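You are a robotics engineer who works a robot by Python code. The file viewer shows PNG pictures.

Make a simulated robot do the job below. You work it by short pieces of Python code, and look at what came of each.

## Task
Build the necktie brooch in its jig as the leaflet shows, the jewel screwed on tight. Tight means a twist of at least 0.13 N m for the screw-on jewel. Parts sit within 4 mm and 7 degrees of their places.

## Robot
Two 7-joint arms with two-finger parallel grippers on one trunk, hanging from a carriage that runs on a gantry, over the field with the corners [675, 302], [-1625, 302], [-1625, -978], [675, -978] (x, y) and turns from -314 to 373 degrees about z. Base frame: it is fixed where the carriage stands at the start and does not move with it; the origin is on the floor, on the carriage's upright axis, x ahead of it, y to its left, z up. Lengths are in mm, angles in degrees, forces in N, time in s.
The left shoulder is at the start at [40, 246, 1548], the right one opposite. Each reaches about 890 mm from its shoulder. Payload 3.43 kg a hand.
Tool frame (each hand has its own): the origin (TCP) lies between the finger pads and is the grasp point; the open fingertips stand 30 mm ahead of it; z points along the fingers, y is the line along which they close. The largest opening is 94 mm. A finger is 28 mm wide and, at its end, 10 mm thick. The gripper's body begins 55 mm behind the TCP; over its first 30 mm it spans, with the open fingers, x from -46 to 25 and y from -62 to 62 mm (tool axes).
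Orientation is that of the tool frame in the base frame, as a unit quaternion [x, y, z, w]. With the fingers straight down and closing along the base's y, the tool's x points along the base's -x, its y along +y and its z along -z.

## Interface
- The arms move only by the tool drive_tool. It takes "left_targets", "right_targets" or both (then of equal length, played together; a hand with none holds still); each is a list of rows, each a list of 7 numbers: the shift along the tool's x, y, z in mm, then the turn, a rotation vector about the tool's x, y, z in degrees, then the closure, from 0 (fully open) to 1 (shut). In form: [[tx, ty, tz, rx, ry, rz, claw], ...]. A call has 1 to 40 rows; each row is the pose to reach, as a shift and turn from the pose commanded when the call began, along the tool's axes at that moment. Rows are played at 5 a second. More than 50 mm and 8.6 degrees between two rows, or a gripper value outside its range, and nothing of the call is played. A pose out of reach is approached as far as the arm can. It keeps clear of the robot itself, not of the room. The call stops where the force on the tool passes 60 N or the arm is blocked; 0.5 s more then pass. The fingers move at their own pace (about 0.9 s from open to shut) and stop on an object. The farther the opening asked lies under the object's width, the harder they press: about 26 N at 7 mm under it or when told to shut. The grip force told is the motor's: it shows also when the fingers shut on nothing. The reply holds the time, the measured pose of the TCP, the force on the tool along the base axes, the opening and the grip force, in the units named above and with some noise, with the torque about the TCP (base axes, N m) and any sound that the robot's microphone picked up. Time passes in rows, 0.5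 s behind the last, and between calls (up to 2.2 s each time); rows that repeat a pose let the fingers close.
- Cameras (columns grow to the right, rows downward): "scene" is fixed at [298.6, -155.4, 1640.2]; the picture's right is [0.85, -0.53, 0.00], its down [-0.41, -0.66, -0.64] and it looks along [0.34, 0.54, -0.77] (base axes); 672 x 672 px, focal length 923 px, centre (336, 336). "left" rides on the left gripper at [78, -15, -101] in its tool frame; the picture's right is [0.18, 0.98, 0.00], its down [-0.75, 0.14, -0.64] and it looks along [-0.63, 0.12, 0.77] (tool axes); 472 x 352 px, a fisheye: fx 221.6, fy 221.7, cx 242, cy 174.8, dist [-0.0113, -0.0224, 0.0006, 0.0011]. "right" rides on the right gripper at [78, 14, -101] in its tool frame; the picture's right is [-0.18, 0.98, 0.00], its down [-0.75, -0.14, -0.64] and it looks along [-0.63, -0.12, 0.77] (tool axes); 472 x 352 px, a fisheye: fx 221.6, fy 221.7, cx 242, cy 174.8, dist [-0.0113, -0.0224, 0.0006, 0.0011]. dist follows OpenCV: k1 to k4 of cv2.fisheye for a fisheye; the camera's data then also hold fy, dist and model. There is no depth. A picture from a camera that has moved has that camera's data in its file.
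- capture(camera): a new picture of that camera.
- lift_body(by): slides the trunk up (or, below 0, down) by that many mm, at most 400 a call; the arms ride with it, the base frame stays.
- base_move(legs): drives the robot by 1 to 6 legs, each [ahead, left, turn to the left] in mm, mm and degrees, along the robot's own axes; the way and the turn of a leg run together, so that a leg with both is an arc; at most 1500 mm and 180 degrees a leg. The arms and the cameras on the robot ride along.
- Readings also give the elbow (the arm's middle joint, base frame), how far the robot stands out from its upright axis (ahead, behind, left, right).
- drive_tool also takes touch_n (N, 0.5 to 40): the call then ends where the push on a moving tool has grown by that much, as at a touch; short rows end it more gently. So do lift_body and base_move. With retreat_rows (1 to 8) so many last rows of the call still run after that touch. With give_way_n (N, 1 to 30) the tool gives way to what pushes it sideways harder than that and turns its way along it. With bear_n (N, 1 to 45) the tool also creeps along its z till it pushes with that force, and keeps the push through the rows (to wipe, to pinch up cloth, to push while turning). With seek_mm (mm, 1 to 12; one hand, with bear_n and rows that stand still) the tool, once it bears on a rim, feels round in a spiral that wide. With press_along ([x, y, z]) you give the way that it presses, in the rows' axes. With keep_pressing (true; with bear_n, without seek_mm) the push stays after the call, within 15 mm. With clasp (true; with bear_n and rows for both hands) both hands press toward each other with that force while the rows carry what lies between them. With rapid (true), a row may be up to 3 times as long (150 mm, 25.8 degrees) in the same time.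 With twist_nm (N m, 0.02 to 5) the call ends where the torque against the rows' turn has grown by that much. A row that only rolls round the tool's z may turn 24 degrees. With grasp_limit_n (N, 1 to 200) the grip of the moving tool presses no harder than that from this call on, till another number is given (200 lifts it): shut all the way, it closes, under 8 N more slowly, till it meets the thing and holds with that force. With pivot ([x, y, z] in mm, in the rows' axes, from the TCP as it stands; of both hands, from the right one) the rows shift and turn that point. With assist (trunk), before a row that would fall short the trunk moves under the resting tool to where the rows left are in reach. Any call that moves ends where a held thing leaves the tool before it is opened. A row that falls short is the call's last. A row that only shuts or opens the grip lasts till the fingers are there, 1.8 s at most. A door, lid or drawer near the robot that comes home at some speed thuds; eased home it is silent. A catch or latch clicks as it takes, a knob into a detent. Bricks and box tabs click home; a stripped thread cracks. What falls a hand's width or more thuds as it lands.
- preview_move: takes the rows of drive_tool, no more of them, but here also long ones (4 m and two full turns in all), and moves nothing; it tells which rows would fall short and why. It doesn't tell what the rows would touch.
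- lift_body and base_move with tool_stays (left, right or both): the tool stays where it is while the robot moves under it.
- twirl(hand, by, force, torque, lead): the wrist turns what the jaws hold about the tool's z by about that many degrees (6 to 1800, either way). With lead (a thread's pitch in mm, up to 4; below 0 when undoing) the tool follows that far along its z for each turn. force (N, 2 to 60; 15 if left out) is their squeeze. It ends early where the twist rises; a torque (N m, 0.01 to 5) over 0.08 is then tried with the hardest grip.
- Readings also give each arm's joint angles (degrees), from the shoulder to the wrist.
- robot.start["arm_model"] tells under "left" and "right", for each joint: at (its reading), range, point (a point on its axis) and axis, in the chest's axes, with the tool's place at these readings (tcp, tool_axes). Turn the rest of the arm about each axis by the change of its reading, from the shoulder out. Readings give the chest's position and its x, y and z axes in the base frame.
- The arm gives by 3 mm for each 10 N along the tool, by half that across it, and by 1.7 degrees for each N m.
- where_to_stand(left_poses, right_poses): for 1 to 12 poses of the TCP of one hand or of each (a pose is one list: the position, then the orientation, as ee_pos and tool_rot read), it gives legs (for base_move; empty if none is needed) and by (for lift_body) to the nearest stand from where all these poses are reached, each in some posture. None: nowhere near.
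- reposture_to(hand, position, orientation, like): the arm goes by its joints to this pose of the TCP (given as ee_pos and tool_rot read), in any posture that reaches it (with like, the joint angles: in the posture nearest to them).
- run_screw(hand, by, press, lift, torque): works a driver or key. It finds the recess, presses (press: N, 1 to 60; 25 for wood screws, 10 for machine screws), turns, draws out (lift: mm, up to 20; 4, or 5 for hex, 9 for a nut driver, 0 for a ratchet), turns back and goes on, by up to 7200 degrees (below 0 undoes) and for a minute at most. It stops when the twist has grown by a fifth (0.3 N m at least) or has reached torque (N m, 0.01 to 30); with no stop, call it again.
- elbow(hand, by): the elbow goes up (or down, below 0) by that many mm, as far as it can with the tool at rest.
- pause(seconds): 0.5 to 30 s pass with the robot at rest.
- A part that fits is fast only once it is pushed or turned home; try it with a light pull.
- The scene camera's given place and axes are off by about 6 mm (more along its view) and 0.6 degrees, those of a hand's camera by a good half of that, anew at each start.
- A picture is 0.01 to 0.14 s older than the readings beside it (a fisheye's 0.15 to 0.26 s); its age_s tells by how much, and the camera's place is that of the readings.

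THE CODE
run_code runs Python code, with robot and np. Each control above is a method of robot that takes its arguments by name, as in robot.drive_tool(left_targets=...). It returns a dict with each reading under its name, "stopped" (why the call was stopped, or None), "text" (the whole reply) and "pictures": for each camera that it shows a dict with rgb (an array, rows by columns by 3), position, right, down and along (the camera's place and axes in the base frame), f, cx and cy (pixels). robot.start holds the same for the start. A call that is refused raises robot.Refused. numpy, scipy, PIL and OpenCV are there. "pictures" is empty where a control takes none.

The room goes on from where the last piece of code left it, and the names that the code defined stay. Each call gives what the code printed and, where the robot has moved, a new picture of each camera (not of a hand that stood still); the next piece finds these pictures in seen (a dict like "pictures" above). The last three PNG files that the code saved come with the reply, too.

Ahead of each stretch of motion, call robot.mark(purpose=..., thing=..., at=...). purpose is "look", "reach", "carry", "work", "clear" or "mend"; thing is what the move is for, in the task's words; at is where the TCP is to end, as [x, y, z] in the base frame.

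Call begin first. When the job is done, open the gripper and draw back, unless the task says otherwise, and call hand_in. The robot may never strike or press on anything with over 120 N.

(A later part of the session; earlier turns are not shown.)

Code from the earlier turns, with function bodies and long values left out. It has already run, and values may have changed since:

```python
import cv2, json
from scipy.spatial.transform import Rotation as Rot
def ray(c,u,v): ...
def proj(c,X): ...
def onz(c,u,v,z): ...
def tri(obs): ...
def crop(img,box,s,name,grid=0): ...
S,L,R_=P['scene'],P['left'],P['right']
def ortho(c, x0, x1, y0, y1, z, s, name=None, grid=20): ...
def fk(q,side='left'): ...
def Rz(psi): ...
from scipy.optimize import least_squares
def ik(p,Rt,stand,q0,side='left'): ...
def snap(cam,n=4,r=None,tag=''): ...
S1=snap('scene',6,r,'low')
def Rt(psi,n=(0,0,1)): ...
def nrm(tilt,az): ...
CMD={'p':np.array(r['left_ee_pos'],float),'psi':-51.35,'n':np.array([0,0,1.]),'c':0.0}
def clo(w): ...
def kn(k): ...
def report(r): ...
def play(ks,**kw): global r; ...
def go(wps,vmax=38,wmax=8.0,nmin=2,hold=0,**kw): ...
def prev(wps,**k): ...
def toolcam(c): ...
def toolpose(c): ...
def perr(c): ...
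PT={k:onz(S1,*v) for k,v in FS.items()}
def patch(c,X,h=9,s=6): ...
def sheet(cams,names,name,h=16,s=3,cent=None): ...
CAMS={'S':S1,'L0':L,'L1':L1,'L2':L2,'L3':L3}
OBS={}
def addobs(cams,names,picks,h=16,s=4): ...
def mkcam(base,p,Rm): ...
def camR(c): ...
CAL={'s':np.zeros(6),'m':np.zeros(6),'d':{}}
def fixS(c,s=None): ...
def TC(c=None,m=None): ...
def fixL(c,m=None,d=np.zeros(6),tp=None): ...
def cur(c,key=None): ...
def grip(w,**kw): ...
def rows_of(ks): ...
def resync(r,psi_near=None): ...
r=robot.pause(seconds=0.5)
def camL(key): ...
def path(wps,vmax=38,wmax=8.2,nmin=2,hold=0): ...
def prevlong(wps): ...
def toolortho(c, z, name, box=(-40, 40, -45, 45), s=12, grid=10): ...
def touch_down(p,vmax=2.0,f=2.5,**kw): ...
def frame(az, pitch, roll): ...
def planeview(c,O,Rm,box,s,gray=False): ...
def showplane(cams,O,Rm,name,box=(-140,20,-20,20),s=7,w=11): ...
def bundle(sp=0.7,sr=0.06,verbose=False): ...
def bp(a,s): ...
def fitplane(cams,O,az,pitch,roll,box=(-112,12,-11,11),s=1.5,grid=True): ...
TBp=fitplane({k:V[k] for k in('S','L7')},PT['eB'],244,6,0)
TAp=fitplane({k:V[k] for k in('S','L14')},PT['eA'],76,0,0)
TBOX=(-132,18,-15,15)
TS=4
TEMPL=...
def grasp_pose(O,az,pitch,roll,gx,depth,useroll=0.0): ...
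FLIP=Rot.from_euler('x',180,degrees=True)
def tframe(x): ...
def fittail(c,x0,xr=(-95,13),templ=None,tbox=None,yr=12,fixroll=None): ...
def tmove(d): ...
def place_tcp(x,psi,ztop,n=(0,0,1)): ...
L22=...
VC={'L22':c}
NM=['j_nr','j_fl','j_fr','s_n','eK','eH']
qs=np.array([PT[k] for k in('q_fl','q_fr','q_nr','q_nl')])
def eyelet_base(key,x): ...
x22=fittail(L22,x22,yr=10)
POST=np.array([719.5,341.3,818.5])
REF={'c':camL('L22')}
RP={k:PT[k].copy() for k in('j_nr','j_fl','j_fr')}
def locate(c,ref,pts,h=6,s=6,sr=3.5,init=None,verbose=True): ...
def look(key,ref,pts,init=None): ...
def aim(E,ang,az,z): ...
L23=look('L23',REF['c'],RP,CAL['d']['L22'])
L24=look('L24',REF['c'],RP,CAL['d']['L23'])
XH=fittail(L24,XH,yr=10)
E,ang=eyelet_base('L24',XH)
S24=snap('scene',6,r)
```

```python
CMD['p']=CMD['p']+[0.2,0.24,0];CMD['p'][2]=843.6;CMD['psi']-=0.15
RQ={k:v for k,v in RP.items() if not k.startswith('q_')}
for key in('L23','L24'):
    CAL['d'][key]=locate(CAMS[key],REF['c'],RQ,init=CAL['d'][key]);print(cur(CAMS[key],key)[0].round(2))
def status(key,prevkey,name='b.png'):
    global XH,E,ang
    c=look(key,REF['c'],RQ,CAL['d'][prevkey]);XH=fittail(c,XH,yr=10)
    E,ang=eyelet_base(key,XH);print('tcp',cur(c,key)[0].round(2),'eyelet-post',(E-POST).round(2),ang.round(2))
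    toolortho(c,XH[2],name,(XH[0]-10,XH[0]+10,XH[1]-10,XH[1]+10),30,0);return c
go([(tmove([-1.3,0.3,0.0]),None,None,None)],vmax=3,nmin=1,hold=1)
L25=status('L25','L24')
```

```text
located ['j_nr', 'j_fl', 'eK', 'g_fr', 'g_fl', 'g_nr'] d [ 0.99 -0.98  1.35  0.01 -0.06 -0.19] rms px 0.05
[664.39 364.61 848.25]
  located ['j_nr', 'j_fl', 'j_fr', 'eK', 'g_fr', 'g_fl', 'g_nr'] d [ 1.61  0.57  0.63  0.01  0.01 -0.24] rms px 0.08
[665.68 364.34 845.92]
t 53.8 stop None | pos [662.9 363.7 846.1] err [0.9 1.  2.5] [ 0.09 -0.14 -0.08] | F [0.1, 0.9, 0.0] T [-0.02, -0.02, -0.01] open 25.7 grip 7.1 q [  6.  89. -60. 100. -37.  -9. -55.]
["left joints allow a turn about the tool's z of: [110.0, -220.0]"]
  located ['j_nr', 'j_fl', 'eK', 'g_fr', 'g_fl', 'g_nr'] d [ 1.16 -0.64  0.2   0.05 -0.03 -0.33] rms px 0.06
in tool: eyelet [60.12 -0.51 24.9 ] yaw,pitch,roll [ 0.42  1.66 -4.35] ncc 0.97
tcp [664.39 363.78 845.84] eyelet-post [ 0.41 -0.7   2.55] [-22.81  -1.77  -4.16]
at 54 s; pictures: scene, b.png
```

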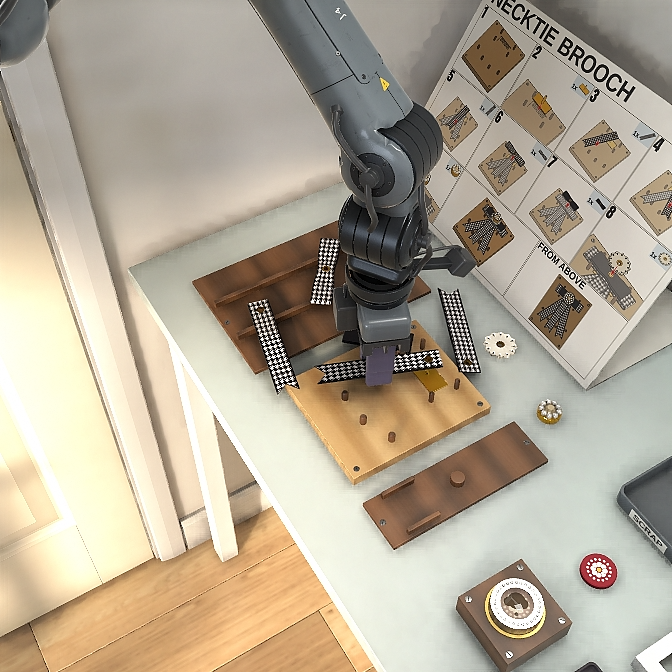

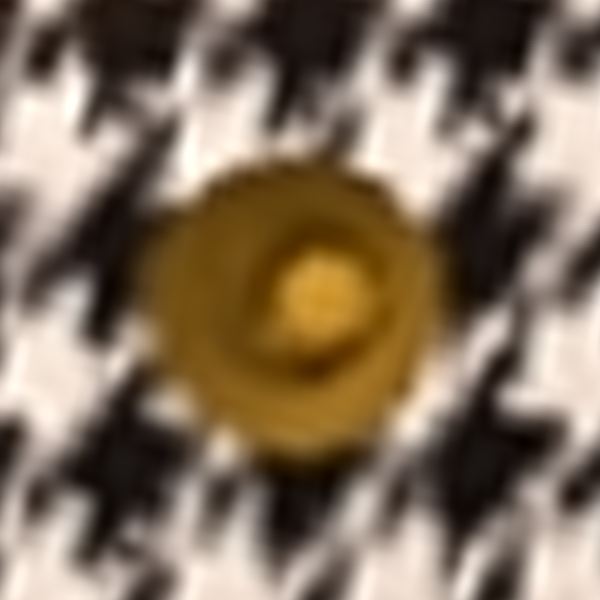

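```python
def steps(ds,**kw):
    ks=[np.r_[tmove(d),CMD['psi'],CMD['n'][:2],CMD['c']] for d in ds];return play(ks,**kw)
steps([[0.1,-0.6,0.5],[0.1,-0.6,1.1],[0.1,-0.6,1.8],[0.1,-0.6,2.5],[0.1,-0.6,3.2],[0.1,-0.6,3.9]],grasp_limit_n=15)
L26=status('L26','L25')
```

```text
t 55.2 stop None | pos [662.4 365.1 842.1] err [0.1 1.9 2.4] [ 0.09 -0.14 -0.08] | F [-0.5, 0.4, 0.3] T [-0.01, -0.01, 0.0] open 25.4 grip 15.0 q [  6.  88. -60.  99. -37. -10. -56.]
["left joints allow a turn about the tool's z of: [110.0, -220.0]"]
  located ['j_nr', 'j_fl', 'eK', 'g_fr', 'g_fl', 'g_nr'] d [ 1.4  -0.47  1.22  0.02 -0.05 -0.33] rms px 0.05
in tool: eyelet [60.1  -0.5  24.97] yaw,pitch,roll [ 0.43  1.65 -4.58] ncc 0.96
tcp [663.5  364.57 842.27] eyelet-post [-0.46  0.07 -0.97] [-22.76  -1.86  -4.46]
at 55 s; pictures: scene, left, b.png
```

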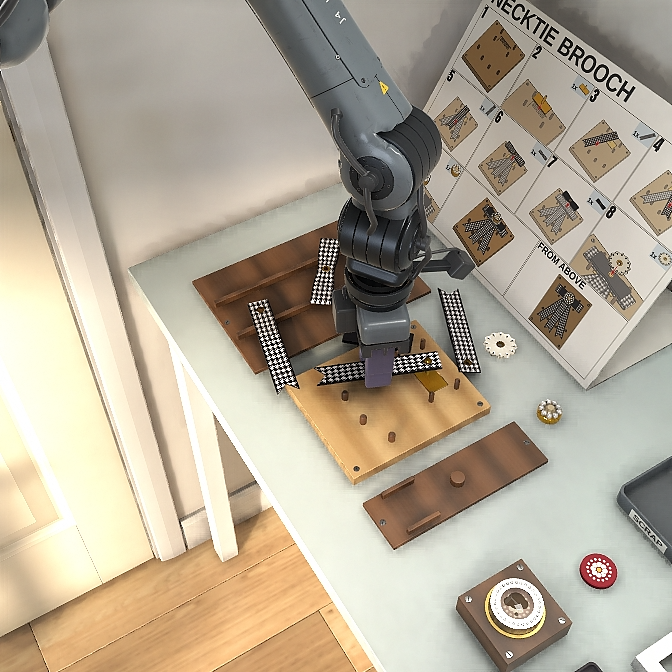

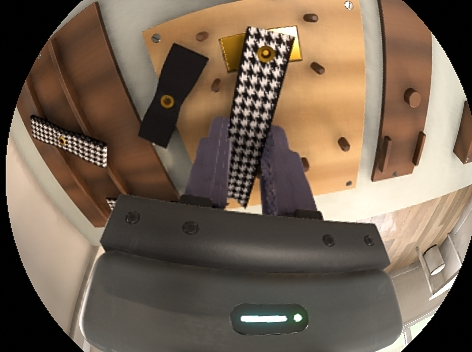

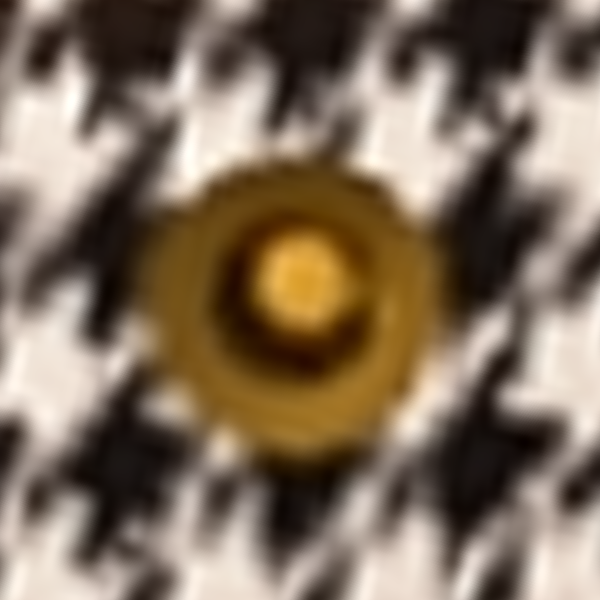

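```python
steps([[0.4,0,0.8],[0.4,0,1.8],[0.4,0,3.2],[0.4,0,5],[0.4,0,7]],touch_n=4.5)
L27=status('L27','L26','a.png')
if not r['stopped'] and abs(XH[4]-1.65)<0.7:
    dxy=np.clip(POST[:2]-E[:2],-0.8,0.8)*0.7;dz=cur(L27,'L27')[0][2]-824.5
    go([(CMD['p']+[dxy[0],dxy[1],-dz],None,None,None)],vmax=2.5,touch_n=4.5)
    L28=status('L28','L27')
    S28=snap('scene',6,r);crop(S28['rgb'],(305,330,475,430),7,'c.png',10)
```

```text
t 56.6 stop None | pos [665.1 364.6 836.1] err [2.4 1.5 3.4] [ 0.09 -0.14 -0.08] | F [0.0, -0.5, -0.3] T [0.02, -0.01, 0.0] open 25.4 grip 15.3 q [  6.  87. -60.  98. -37. -10. -56.]
["left joints allow a turn about the tool's z of: [110.0, -230.0]"]
  located ['j_nr', 'j_fl', 'eK', 'g_fr', 'g_fl', 'g_nr'] d [ 0.91 -0.35  0.93 -0.01 -0.16 -0.26] rms px 0.13
in tool: eyelet [60.1  -0.5  24.97] yaw,pitch,roll [ 0.43  1.65 -4.58] ncc 0.96
tcp [664.   363.82 836.8 ] eyelet-post [ 0.04 -0.61 -6.52] [-22.75  -1.79  -4.37]
t 58.2 stop None | pos [665.3 365.1 823.6] err [2.7 1.6 3.2] [ 0.    0.   -0.08] | F [-0.9, 0.0, 3.7] T [-0.03, 0.09, -0.03] open 25.4 grip 14.8 q [  6.  85. -60.  96. -37. -10. -58.]
["left joints allow a turn about the tool's z of: [110.0, -230.0]"]
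  located ['j_nr', 'j_fl', 'eK', 'g_fr', 'g_fl', 'g_nr'] d [ 1.25 -0.07 -1.01  0.   -0.12 -0.24] rms px 0.13
in tool: eyelet [60.1  -0.48 24.98] yaw,pitch,roll [ 0.42  1.64 -4.58] ncc 0.96
tcp [664.13 365.55 823.84] eyelet-post [  0.14   1.04 -19.49] [-22.78  -1.78  -4.48]
at 58 s; pictures: scene, left, a.png, b.png, c.png
```

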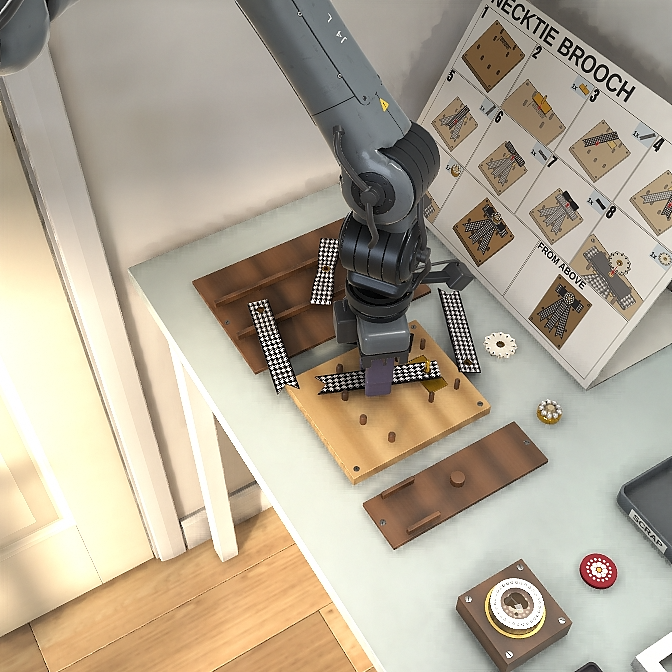

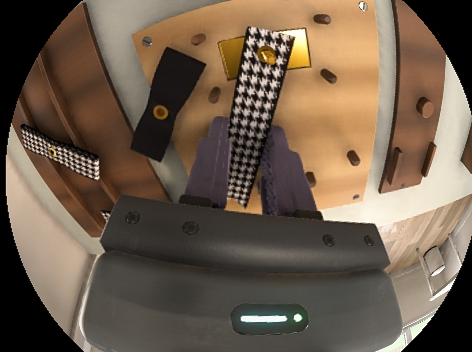

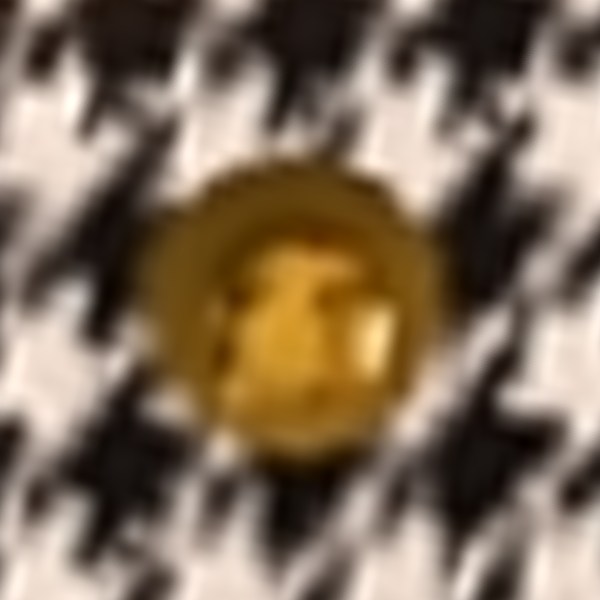

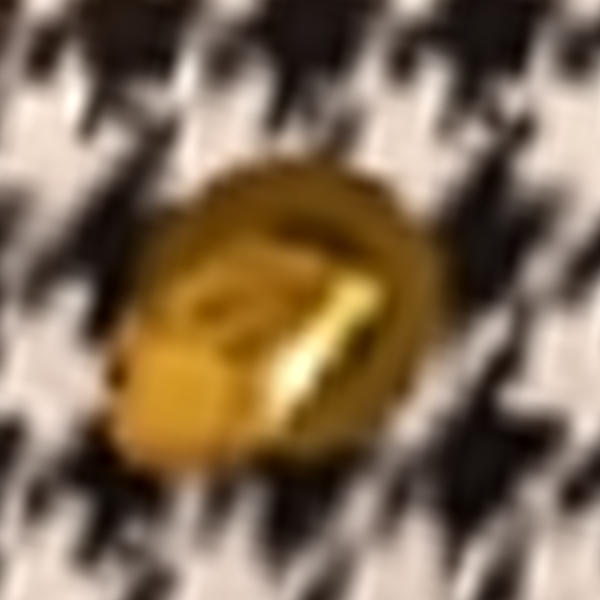

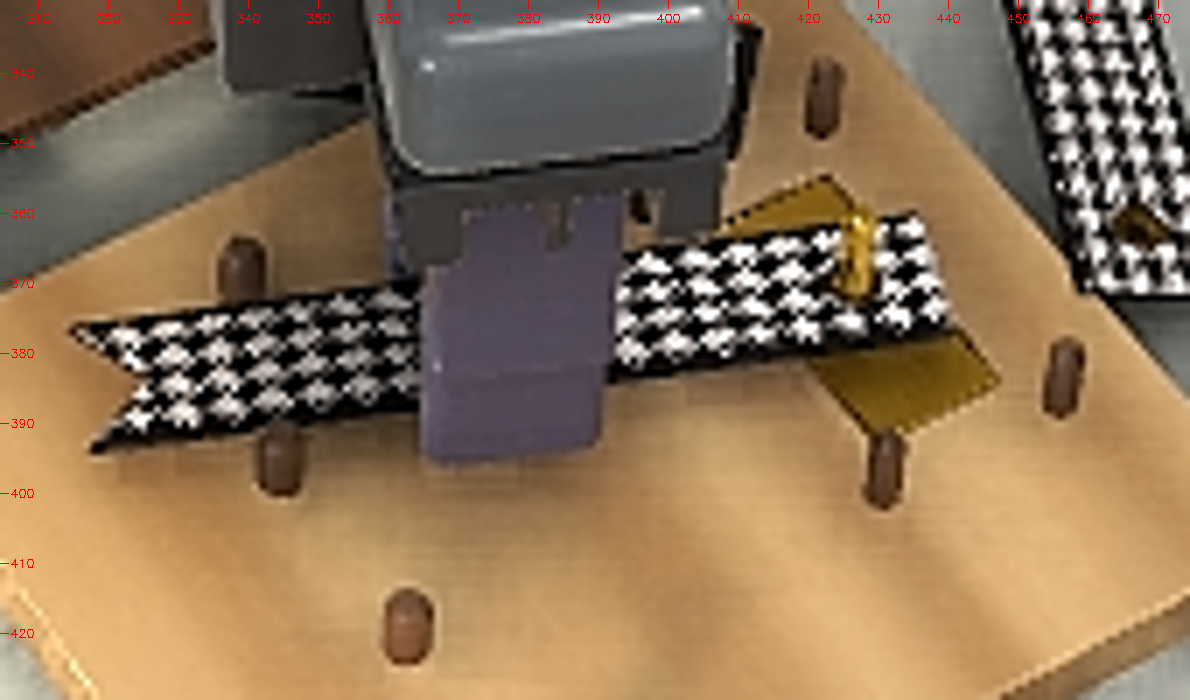

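```python
def fitbase(cams,x0,xr=(-112,13),templ=None,tbox=None,yr=12,blur=0.9):
    templ=TEMPL if templ is None else templ;tbox=TBOX if tbox is None else tbox
    xx=tbox[0]+(np.arange(templ.shape[1])+.5)/TS;yy=tbox[3]-(np.arange(templ.shape[0])+.5)/TS
    XX,YY=np.meshgrid(xx,yy);M=(XX>xr[0])&(XX<xr[1])&(np.abs(YY)<yr)&(np.hypot(XX,YY)>7.5);m=M.astype(np.float32);w=cv2.GaussianBlur(m,(0,0),4*TS)+1e-6
    def pre(a):
        a=cv2.GaussianBlur(a,(0,0),blur*TS)
        a=a-cv2.GaussianBlur(a*m,(0,0),4*TS)/w;return (a/np.sqrt(cv2.GaussianBlur(a*a*m,(0,0),4*TS)/w+1))[M]
    T=pre(templ)
    def f(x): return np.concatenate([(pre(planeview(c,x[:3],frame(*x[3:]),tbox,TS,True))-T)/np.sqrt(len(T)*len(cams)) for c in cams])
    def jac(x):
        st=[.2,.2,.3,.1,.3,1.5];return np.stack([(f(x+np.eye(6)[i]*st[i])-f(x-np.eye(6)[i]*st[i]))/(2*st[i]) for i in range(6)],1)
    so=least_squares(f,np.array(x0,float),jac,x_scale=[1,1,1,1,1,5],max_nfev=30)
    print('base: eyelet',so.x[:3].round(2),so.x[3:].round(2),'ncc',round(1-so.cost,2));return so.x
xB=fitbase([fixS(S1),camL('L7'),camL('L19')],np.r_[TBp[0]+frame(*TBp[1:]).apply([-3.7,1.3,0]),TBp[1:]])
xA=fitbase([fixS(S1),camL('L14')],np.r_[TAp[0]+frame(*TAp[1:]).apply([2.5,0,0]),TAp[1:]])
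Sf=fixS(S)
print('leaflet foot',onz(Sf,586,389,779.5).round(0),onz(Sf,385,182,779.5).round(0))
print('leaflet panel 1',tri([(Sf,493,55),(R_,446,254)]),'panel 5',tri([(Sf,454.5,124),(R_,443.5,226)]))
pB,nB=grasp_pose(xB[:3],*xB[3:],55,3.8,useroll=xB[5]*0.6);print(pB,nB)
psiB=xB[3]-540
OFF=np.array([1.2,1.5,3.0])
wpsB=[(CMD['p']+[0,0,32],CMD['psi']-4,None,clo(36)),([770,375,862],-270,None,None),(pB+nB*12-OFF,psiB,nB,None)]
x=prev(wpsB+[(pB-OFF,None,None,None)])
```

```text
base: eyelet [770.18 330.83 792.15] [244.45   4.28  -8.68] ncc 0.93
base: eyelet [601.87 526.69 795.62] [76.29  0.53  0.3 ] ncc 0.97
leaflet foot [870. 235. 780.] [870. 658. 780.]
leaflet panel 1 (array([986.18920073, 600.79134369, 975.10465223]), [0.37, 0.37]) panel 5 (array([935.78126904, 600.5906258 , 890.16768803]), [0.41, 0.41])
[796.82793587 381.04377133 814.06231279] [0.11395064 0.0278624  0.99309563]
15 every row is in reach
at 58 s; pictures: scene
```

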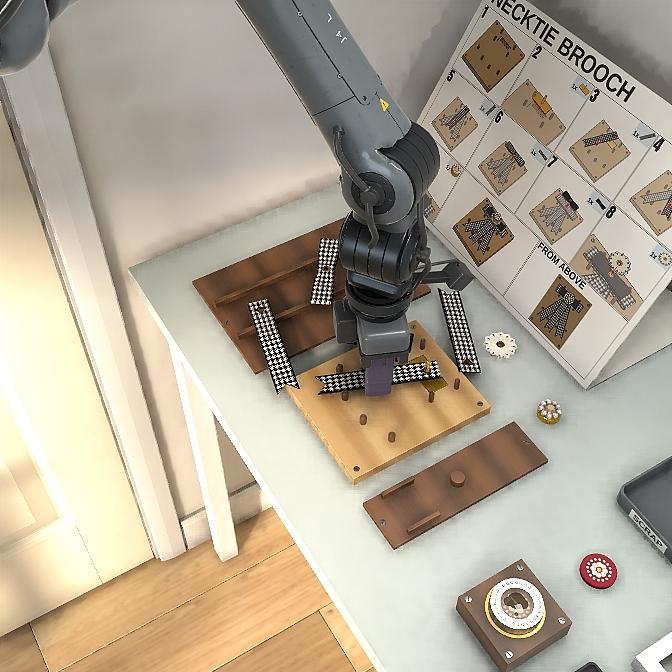

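```python
robot.mark(purpose='clear',thing='first ribbon tail',at=[664,364,856])
p=tmove([0,1.3,-0.6])
play([np.r_[p,CMD['psi']+0.2,0,0,1.0],np.r_[p,CMD['psi']+0.2,0,0,clo(36)]])
wpsB=[(CMD['p']+[0,0,32],CMD['psi']-4,None,None),([770,375,862],-270,None,None),(pB+nB*11-OFF,psiB,nB,None)]
robot.mark(purpose='reach',thing='second ribbon tail',at=[float(v) for v in pB])
go(wpsB)
L29=snap('left',6,r,'B_hover');perr(L29);S29=snap('scene',6,r)
def guess(c,xb):
    p,Rm=toolpose(c);e=(FLIP.inv()*Rm.inv()*frame(*xb[3:])).as_euler('ZYX',degrees=True)
    return np.r_[Rm.inv().apply(xb[:3]-p),e[0],-e[1],e[2]]
g=guess(L29,xB);print(g.round(1));x29=fittail(L29,g)
toolortho(L29,x29[2],'b.png',(-50,90,-50,50),7)
ortho(fixS(S29),570,770,250,450,795,5,'a.png',10)
```

```text
t 59.1 stop None | pos [664.6 365.  823.7] err [2.5 2.7 2.7] [ 0.11 -0.02  0.3 ] | F [0.0, -0.1, 0.2] T [0.0, 0.02, -0.01] open 35.8 grip 0.0 q [  6.  85. -60.  96. -37. -10. -57.]
["left joints allow a turn about the tool's z of: [110.0, -230.0]"]
t 62.4 stop None | pos [799.9 383.2 824.4] err [3.  3.3 2.4] [0.06 0.21 0.09] | F [-0.1, -0.1, 0.2] T [-0.04, 0.03, 0.0] open 35.8 grip 0.1 q [  35.   71.  -75.   52.  -55.   14. -173.]
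["left joints allow a turn about the tool's z of: [0.0, -360.0]"]
  cam-derived [796.78 383.19 824.84] err [-0.1   3.34  2.85] [-0.06  0.11  0.1 ]
[56.  -1.7 37.1 -0.3 -0.1 -3.4]
in tool: eyelet [55.16  0.33 36.78] yaw,pitch,roll [-0.57  0.19 -3.27] ncc 0.97
at 62 s; pictures: scene, left, b.png, a.png
```

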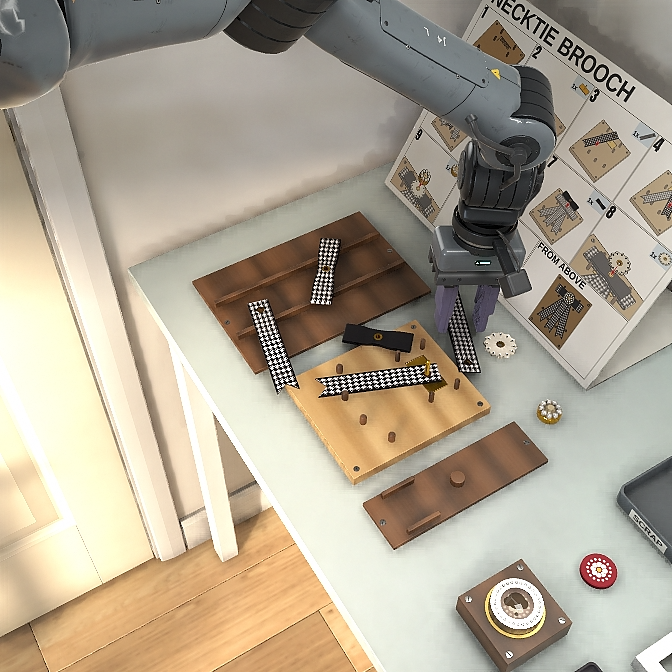

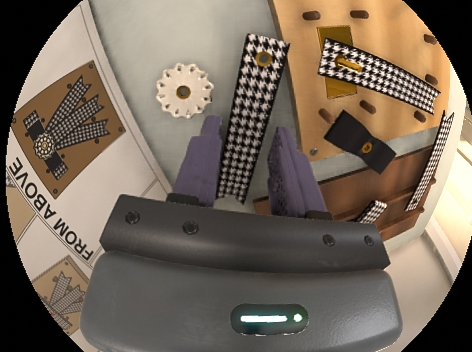

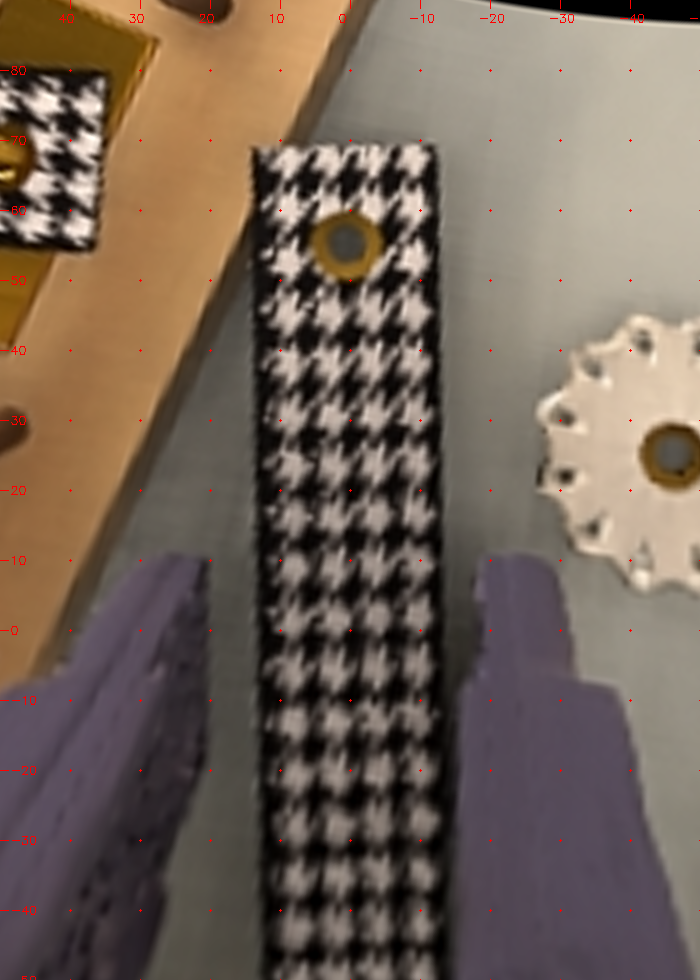

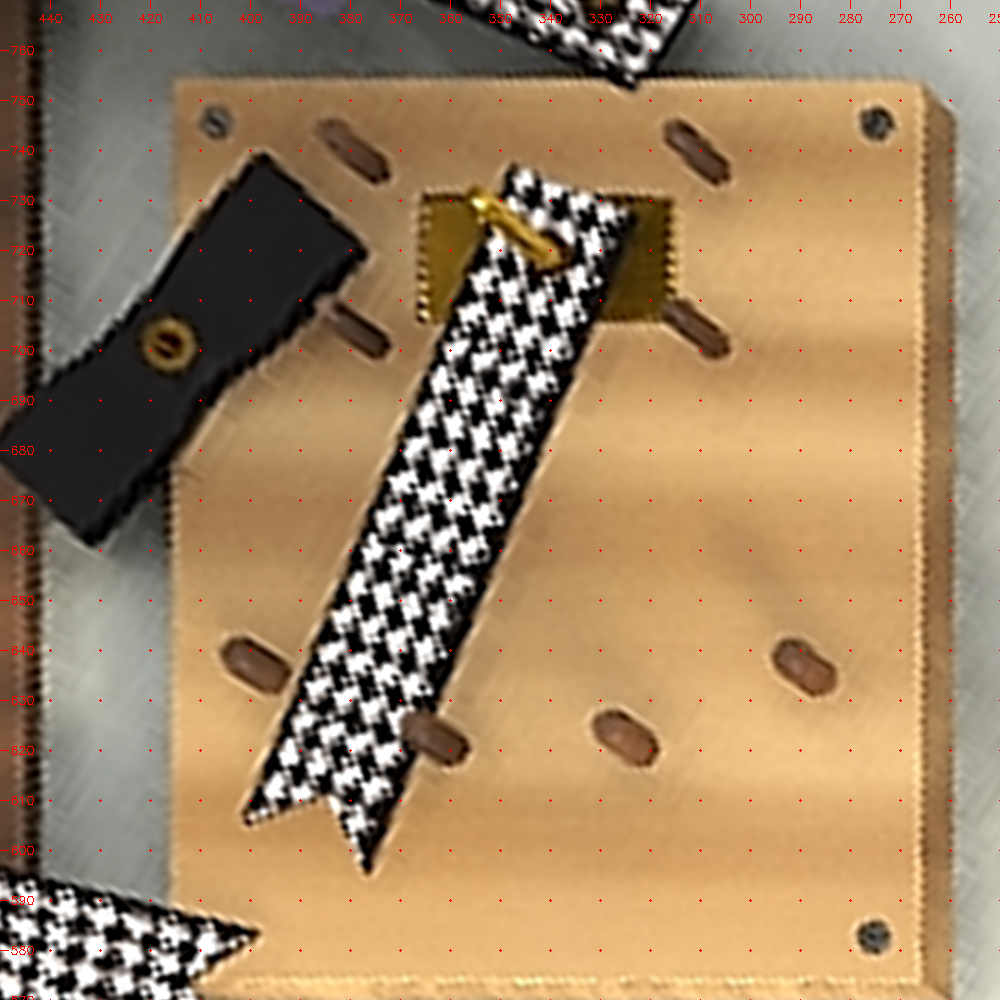

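```python
L30=touch_down([(tmove([-2.2,0.4,3]),None,None,clo(32)),(tmove([-2.2,0.4,10.8]),None,None,None)],3.5,2.5)
x30=fittail(L30,x29+[2.2,-0.4,-10.5,0,0,0])
if 24<x30[2]<27.4:
    grip(0,grasp_limit_n=12)
    L31=snap('left',6,r,'B_grip');x31=fittail(L31,np.r_[x30[0],-0.3,x30[2:]],yr=10)
    toolortho(L31,x31[2],'b.png',(-50,90,-50,50),7)
```

```text
t 63.7 stop None | pos [800.7 385.6 812.9] err [4.5 3.9 1.8] [0.06 0.21 0.09] | F [0.1, 0.0, 0.0] T [-0.02, -0.03, -0.04] open 32.6 grip 0.0 q [  35.   69.  -76.   49.  -54.   14. -174.]
["left joints allow a turn about the tool's z of: [0.0, -360.0]"]
  cam-derived [799.07 384.59 812.39] err [2.84 2.88 1.26] [0.05 0.03 0.07]
in tool: eyelet [59.24 -0.34 26.93] yaw,pitch,roll [-0.22  0.28 -3.38] ncc 0.97
t 64.9 stop None | pos [800.7 385.4 812.7] err [4.5 3.7 1.6] [0.22 0.17 0.09] | F [-0.2, -0.1, -0.2] T [0.01, -0.03, -0.01] open 25.9 grip 10.5 q [  35.   69.  -76.   49.  -54.   14. -174.]
["left joints allow a turn about the tool's z of: [0.0, -360.0]"]
in tool: eyelet [59.65 -0.71 24.85] yaw,pitch,roll [ 0.59  0.43 -2.72] ncc 0.97
at 65 s; pictures: scene, left, b.png
```

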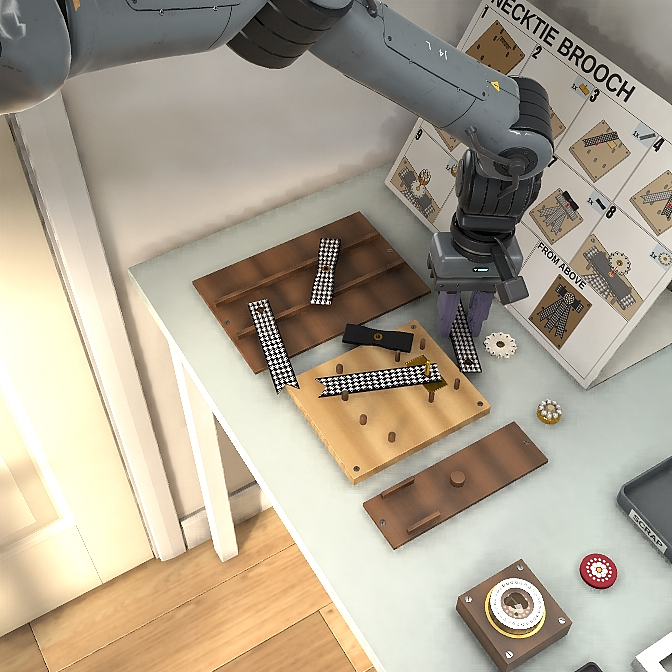

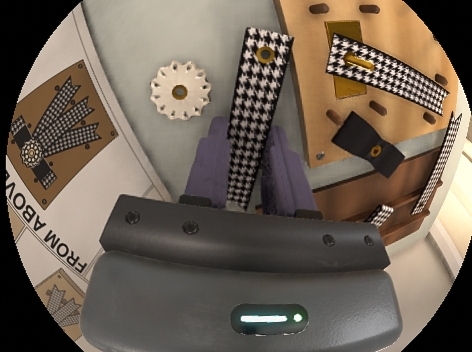

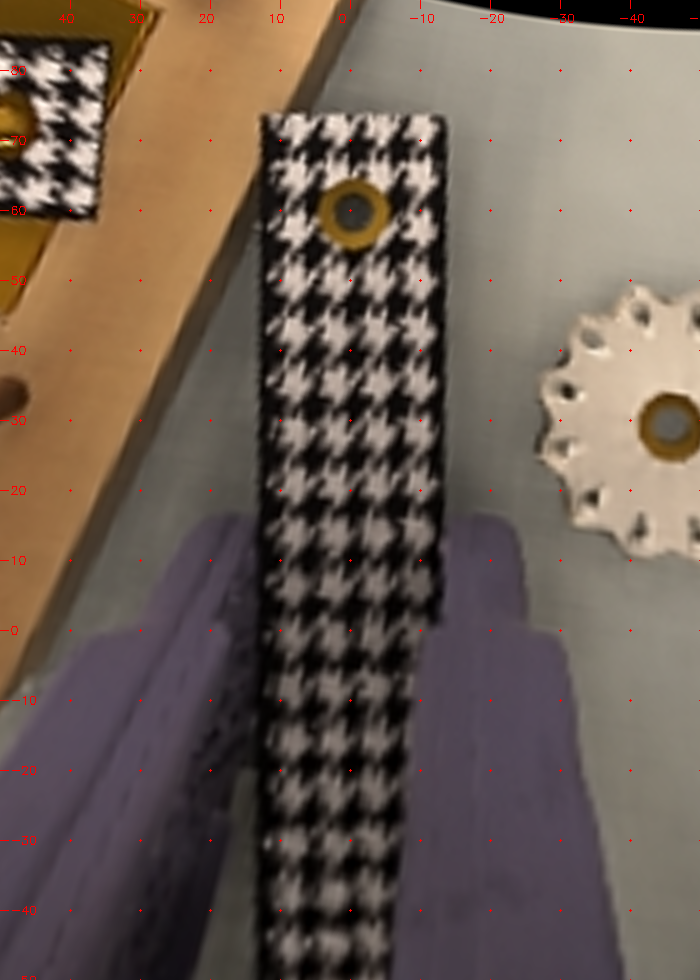

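```python
OFF=np.array([1.5,2.0,3.0])
psi=-158.0-0.6+0.3
ph=place_tcp(x31,psi,825.0);print(ph)
wps=[(CMD['p']+[0,0,36],CMD['psi']+3,None,None),([735,350,862],-235,(0,0,1),None),(ph-OFF+[2,1,6],psi-10,None,None),(ph-OFF,psi,None,None)]
x=prev(wps)
RQ={k:v for k,v in RP.items() if not k.startswith('q_')};RQ['g_nl']=np.array([701.3,376.3,803]);RQ['t_r']=np.array([635.5,287.7,799])
if 'every row' in x['text']:
    robot.mark(purpose='carry',thing='second ribbon tail onto the post, between the right pegs',at=[float(ph[0]),float(ph[1]),824])
    go(wps,hold=2,grasp_limit_n=15)
    XH=x31;CAL['d']['zero']=np.zeros(6)
    L32=status('L32','zero')
    ortho(camL('L32'),660,780,265,425,793.2,7,'a.png',10)
```

```text
[664.33984329 318.58071906 849.84841266]
20 every row is in reach
t 69.4 stop None | pos [664.3 317.9 849.5] err [1.5 1.3 2.7] [0.22 0.04 0.31] | F [0.0, 1.0, -0.1] T [0.01, -0.01, -0.01] open 25.6 grip 15.2 q [ 18.  84. -65. 100. -45. -13.  -8.]
["left joints allow a turn about the tool's z of: [160.0, -180.0]"]
  located ['j_fr', 'eK', 'g_fr', 'g_nr', 'g_nl'] d [ 0.42 -0.63 -0.86  0.05 -0.   -0.38] rms px 0.33
in tool: eyelet [59.65 -0.62 24.86] yaw,pitch,roll [ 0.5   0.43 -2.62] ncc 0.96
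tcp [663.28 318.11 848.64] eyelet-post [-0.95 -0.58  5.44] [22.11 -0.58 -2.52]
at 69 s; pictures: scene, left, b.png, a.png
```

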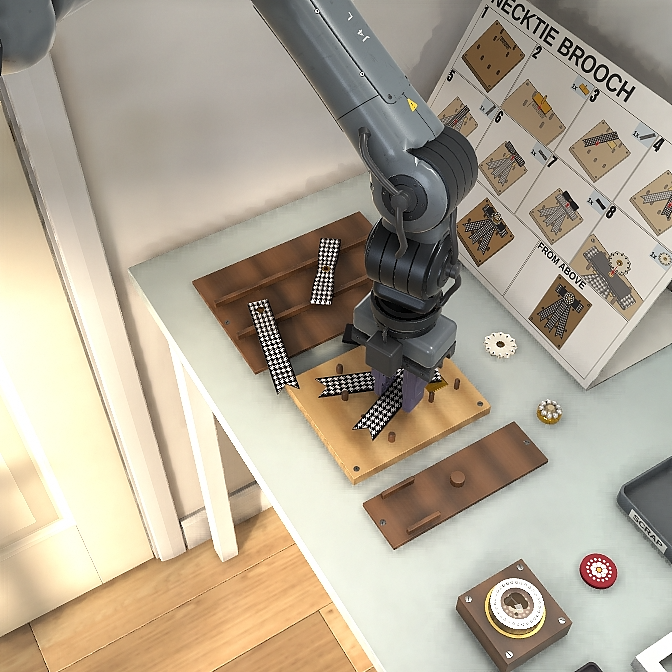

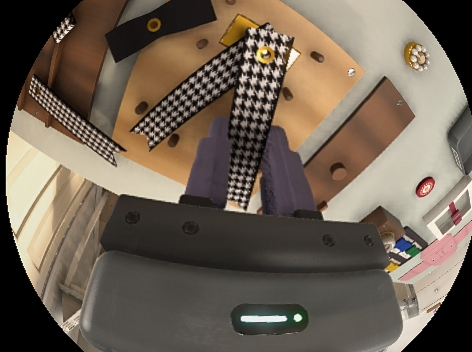

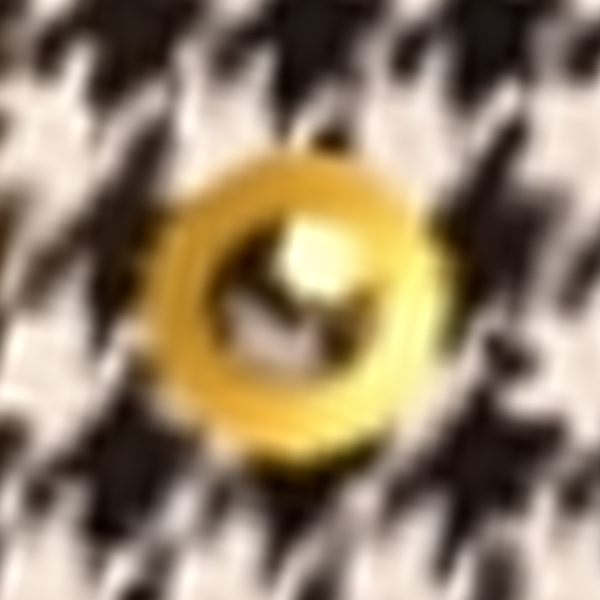

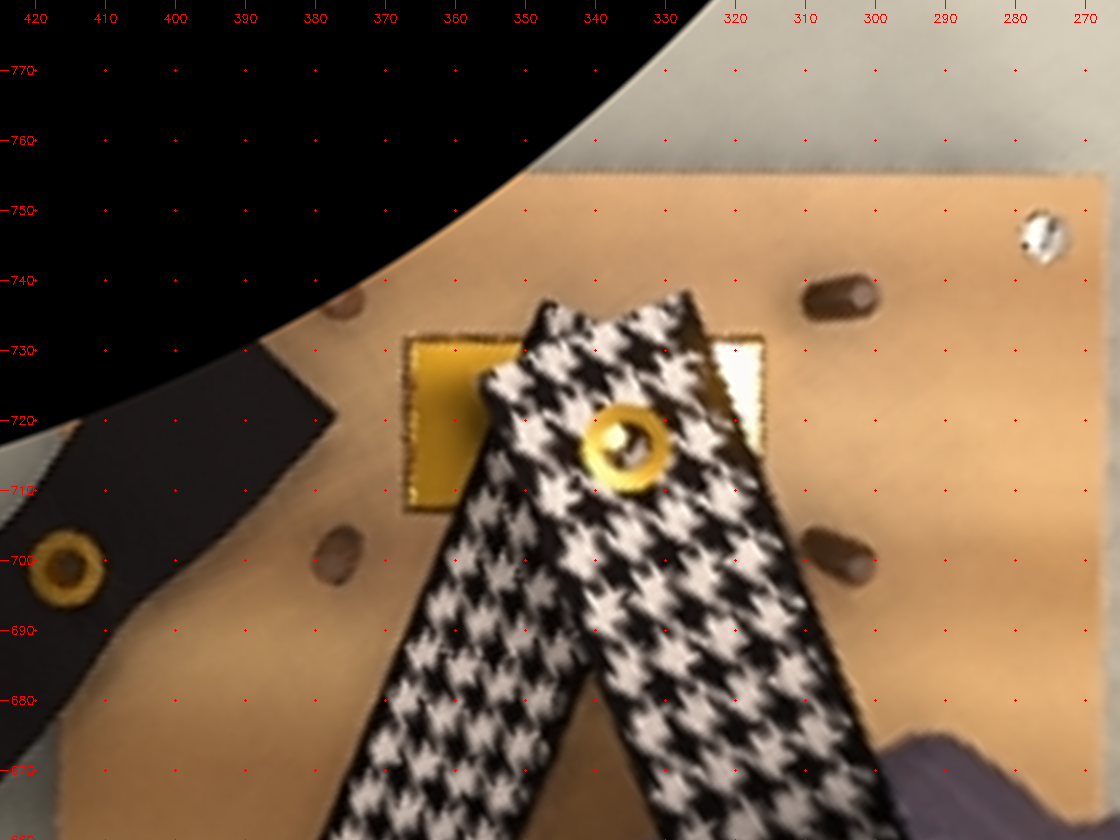

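```python
REF['c']=camL('L32');RQ={k:RQ[k] for k in('j_fr','eK','g_fr','g_nr','g_nl')};RQ['s_f']=PT['s_f'].copy();RQ['t_l']=np.array([635.5,397,799]);RQ['t_m']=np.array([620.5,361.5,799])
def thread(dx,dy,h,deep=5.0):
    zs=[];z=0
    while z<h+deep:
        z+=1.3 if z<h-3.5 else (0.7 if z<h+1.5 else 1.4);zs.append(z)
    return steps([[dx,dy,z] for z in zs],touch_n=4.5)
pit=XH[4]
thread(1.05,-0.15,5.4)
L33=status('L33','L32','a.png')
if not r['stopped'] and abs(XH[4]-pit)<0.7:
    dxy=np.clip(POST[:2]-E[:2],-0.8,0.8)*0.4;dz=cur(L33,'L33')[0][2]-825.0
    go([(CMD['p']+[dxy[0],dxy[1],-dz],None,None,None)],vmax=3,touch_n=4.5,hold=1)
    L34=status('L34','L33')
    S34=snap('scene',6,r);crop(S34['rgb'],(305,350,475,450),7,'c.png',10)
```

```text
t 72.2 stop None | pos [664.6 319.  837.9] err [0.8 1.9 2.8] [0.22 0.04 0.31] | F [-0.2, 0.8, 0.4] T [-0.07, 0.0, 0.0] open 25.6 grip 14.3 q [ 18.  83. -65.  98. -44. -13.  -9.]
["left joints allow a turn about the tool's z of: [160.0, -180.0]"]
  located ['j_fr', 'eK', 'g_fr', 'g_nr', 'g_nl', 's_f', 't_l', 't_m'] d [ 0.44 -0.72  0.63  0.   -0.12 -0.37] rms px 0.16
in tool: eyelet [59.65 -0.59 24.87] yaw,pitch,roll [ 0.47  0.45 -2.64] ncc 0.96
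tcp [665.21 318.5  838.15] eyelet-post [ 1.01 -0.25 -5.07] [22.04 -0.58 -2.51]
t 74.0 stop None | pos [664.9 319.4 824. ] err [1.5 2.2 2. ] [0.22 0.04 0.31] | F [0.0, -0.4, 0.5] T [0.0, -0.04, 0.0] open 25.6 grip 15.4 q [ 18.  81. -66.  96. -43. -13. -10.]
["left joints allow a turn about the tool's z of: [160.0, -180.0]"]
  located ['j_fr', 'eK', 'g_fr', 'g_nr', 'g_nl', 's_f', 't_l', 't_m'] d [ 0.49 -0.04 -0.45 -0.01 -0.31 -0.29] rms px 0.14
in tool: eyelet [59.65 -0.57 24.87] yaw,pitch,roll [ 0.45  0.42 -2.66] ncc 0.96
tcp [663.67 318.76 824.1 ] eyelet-post [ -0.46   0.01 -18.98] [22.04 -0.71 -2.6 ]
at 74 s; pictures: scene, left, a.png, b.png, c.png
```

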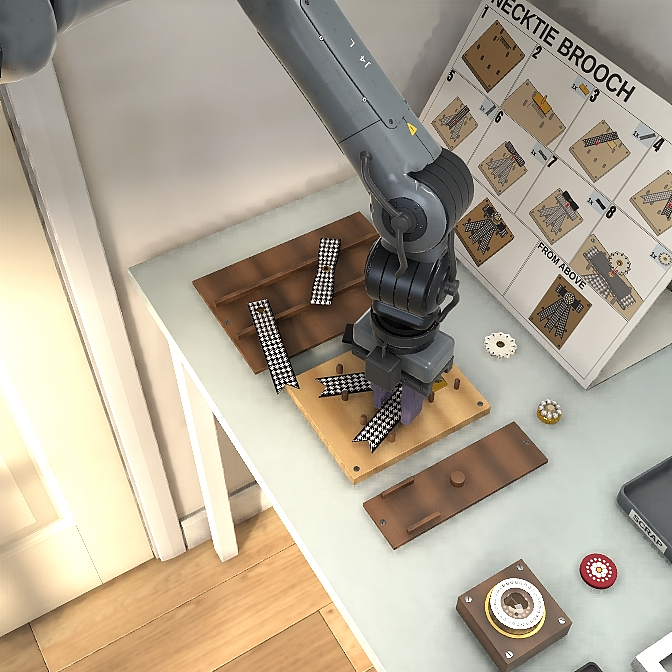

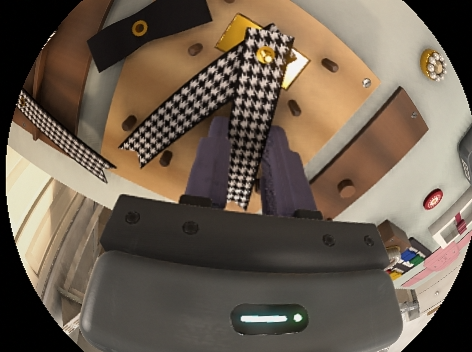

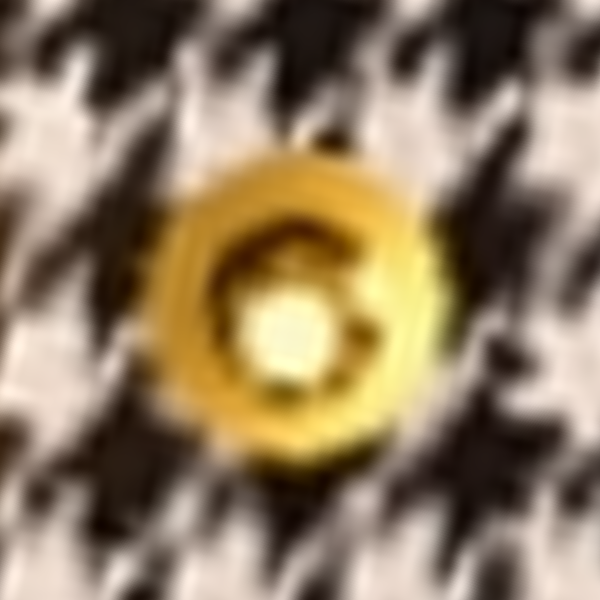

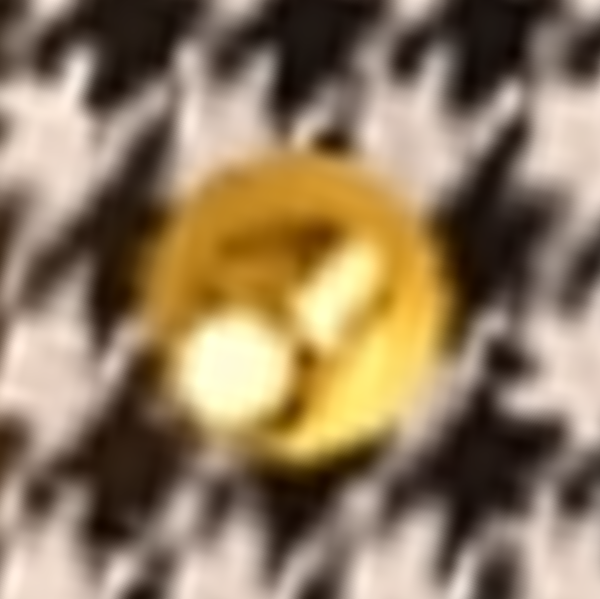

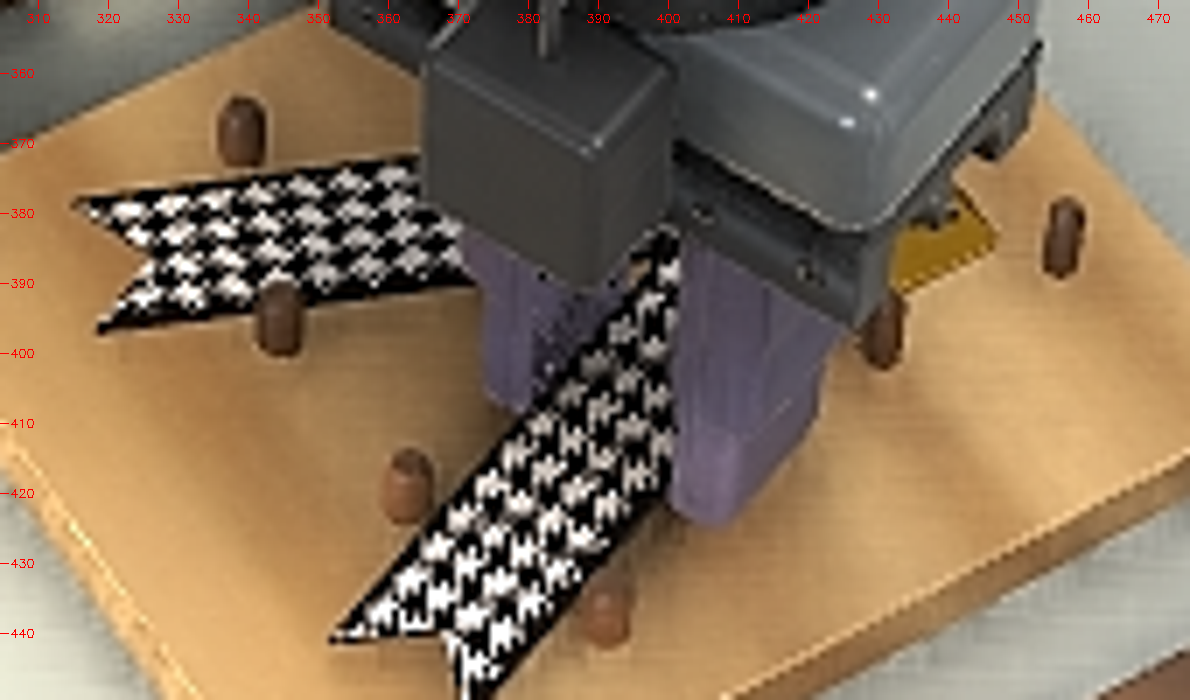

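```python
robot.mark(purpose='clear',thing='second ribbon tail',at=[664,319,856])
grip(31)
pA,nA=grasp_pose(xA[:3],*xA[3:],58,3.5);psiA=xA[3]-180;print(pA)
wps=[(CMD['p']+[0,0,26],CMD['psi']+2,None,None),([600,445,852],-115,None,clo(36)),(pA+nA*10-OFF,psiA,nA,None)]
x=prev(wps)
if 'every row' in x['text']:
    robot.mark(purpose='reach',thing='third ribbon tail',at=[float(v) for v in pA])
    go(wps,hold=1)
    L35=snap('left',6,r,'A_hover');perr(L35);S35=snap('scene',6,r)
    g=guess(L35,xA);print(g.round(1));x35=fittail(L35,g)
    toolortho(L35,x35[2],'b.png',(-50,90,-50,50),7)
    ortho(fixS(S35),570,770,250,450,795,5,'a.png',10)
```

```text
t 74.8 stop None | pos [664.8 319.6 824. ] err [1.4 2.4 2. ] [0.23 0.04 0.2 ] | F [-0.4, -0.3, 0.1] T [0.0, -0.01, -0.01] open 30.8 grip 0.0 q [ 18.  81. -66.  96. -43. -13. -10.]
["left joints allow a turn about the tool's z of: [160.0, -180.0]"]
[588.06937087 470.10960916 821.58048635]
9 every row is in reach
t 77.2 stop None | pos [587.1 471.3 831.8] err [0.6 3.3 3.2] [ 0.11 -0.11  0.15] | F [0.0, 0.0, -1.3] T [0.01, 0.01, 0.0] open 37.0 grip 0.1 q [ 10.  96. -87. 106. -13. -10.  40.]
["left joints allow a turn about the tool's z of: [210.0, -130.0]"]
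  cam-derived [588.2  470.15 830.73] err [1.65 2.13 2.15] [0.04 0.01 0.09]
[57.8 -0.  35.7 -0.1 -0.   0.3]
in tool: eyelet [56.45  0.11 36.59] yaw,pitch,roll [0.11 0.39 0.02] ncc 0.97
at 77 s; pictures: scene, left, b.png, a.png
```

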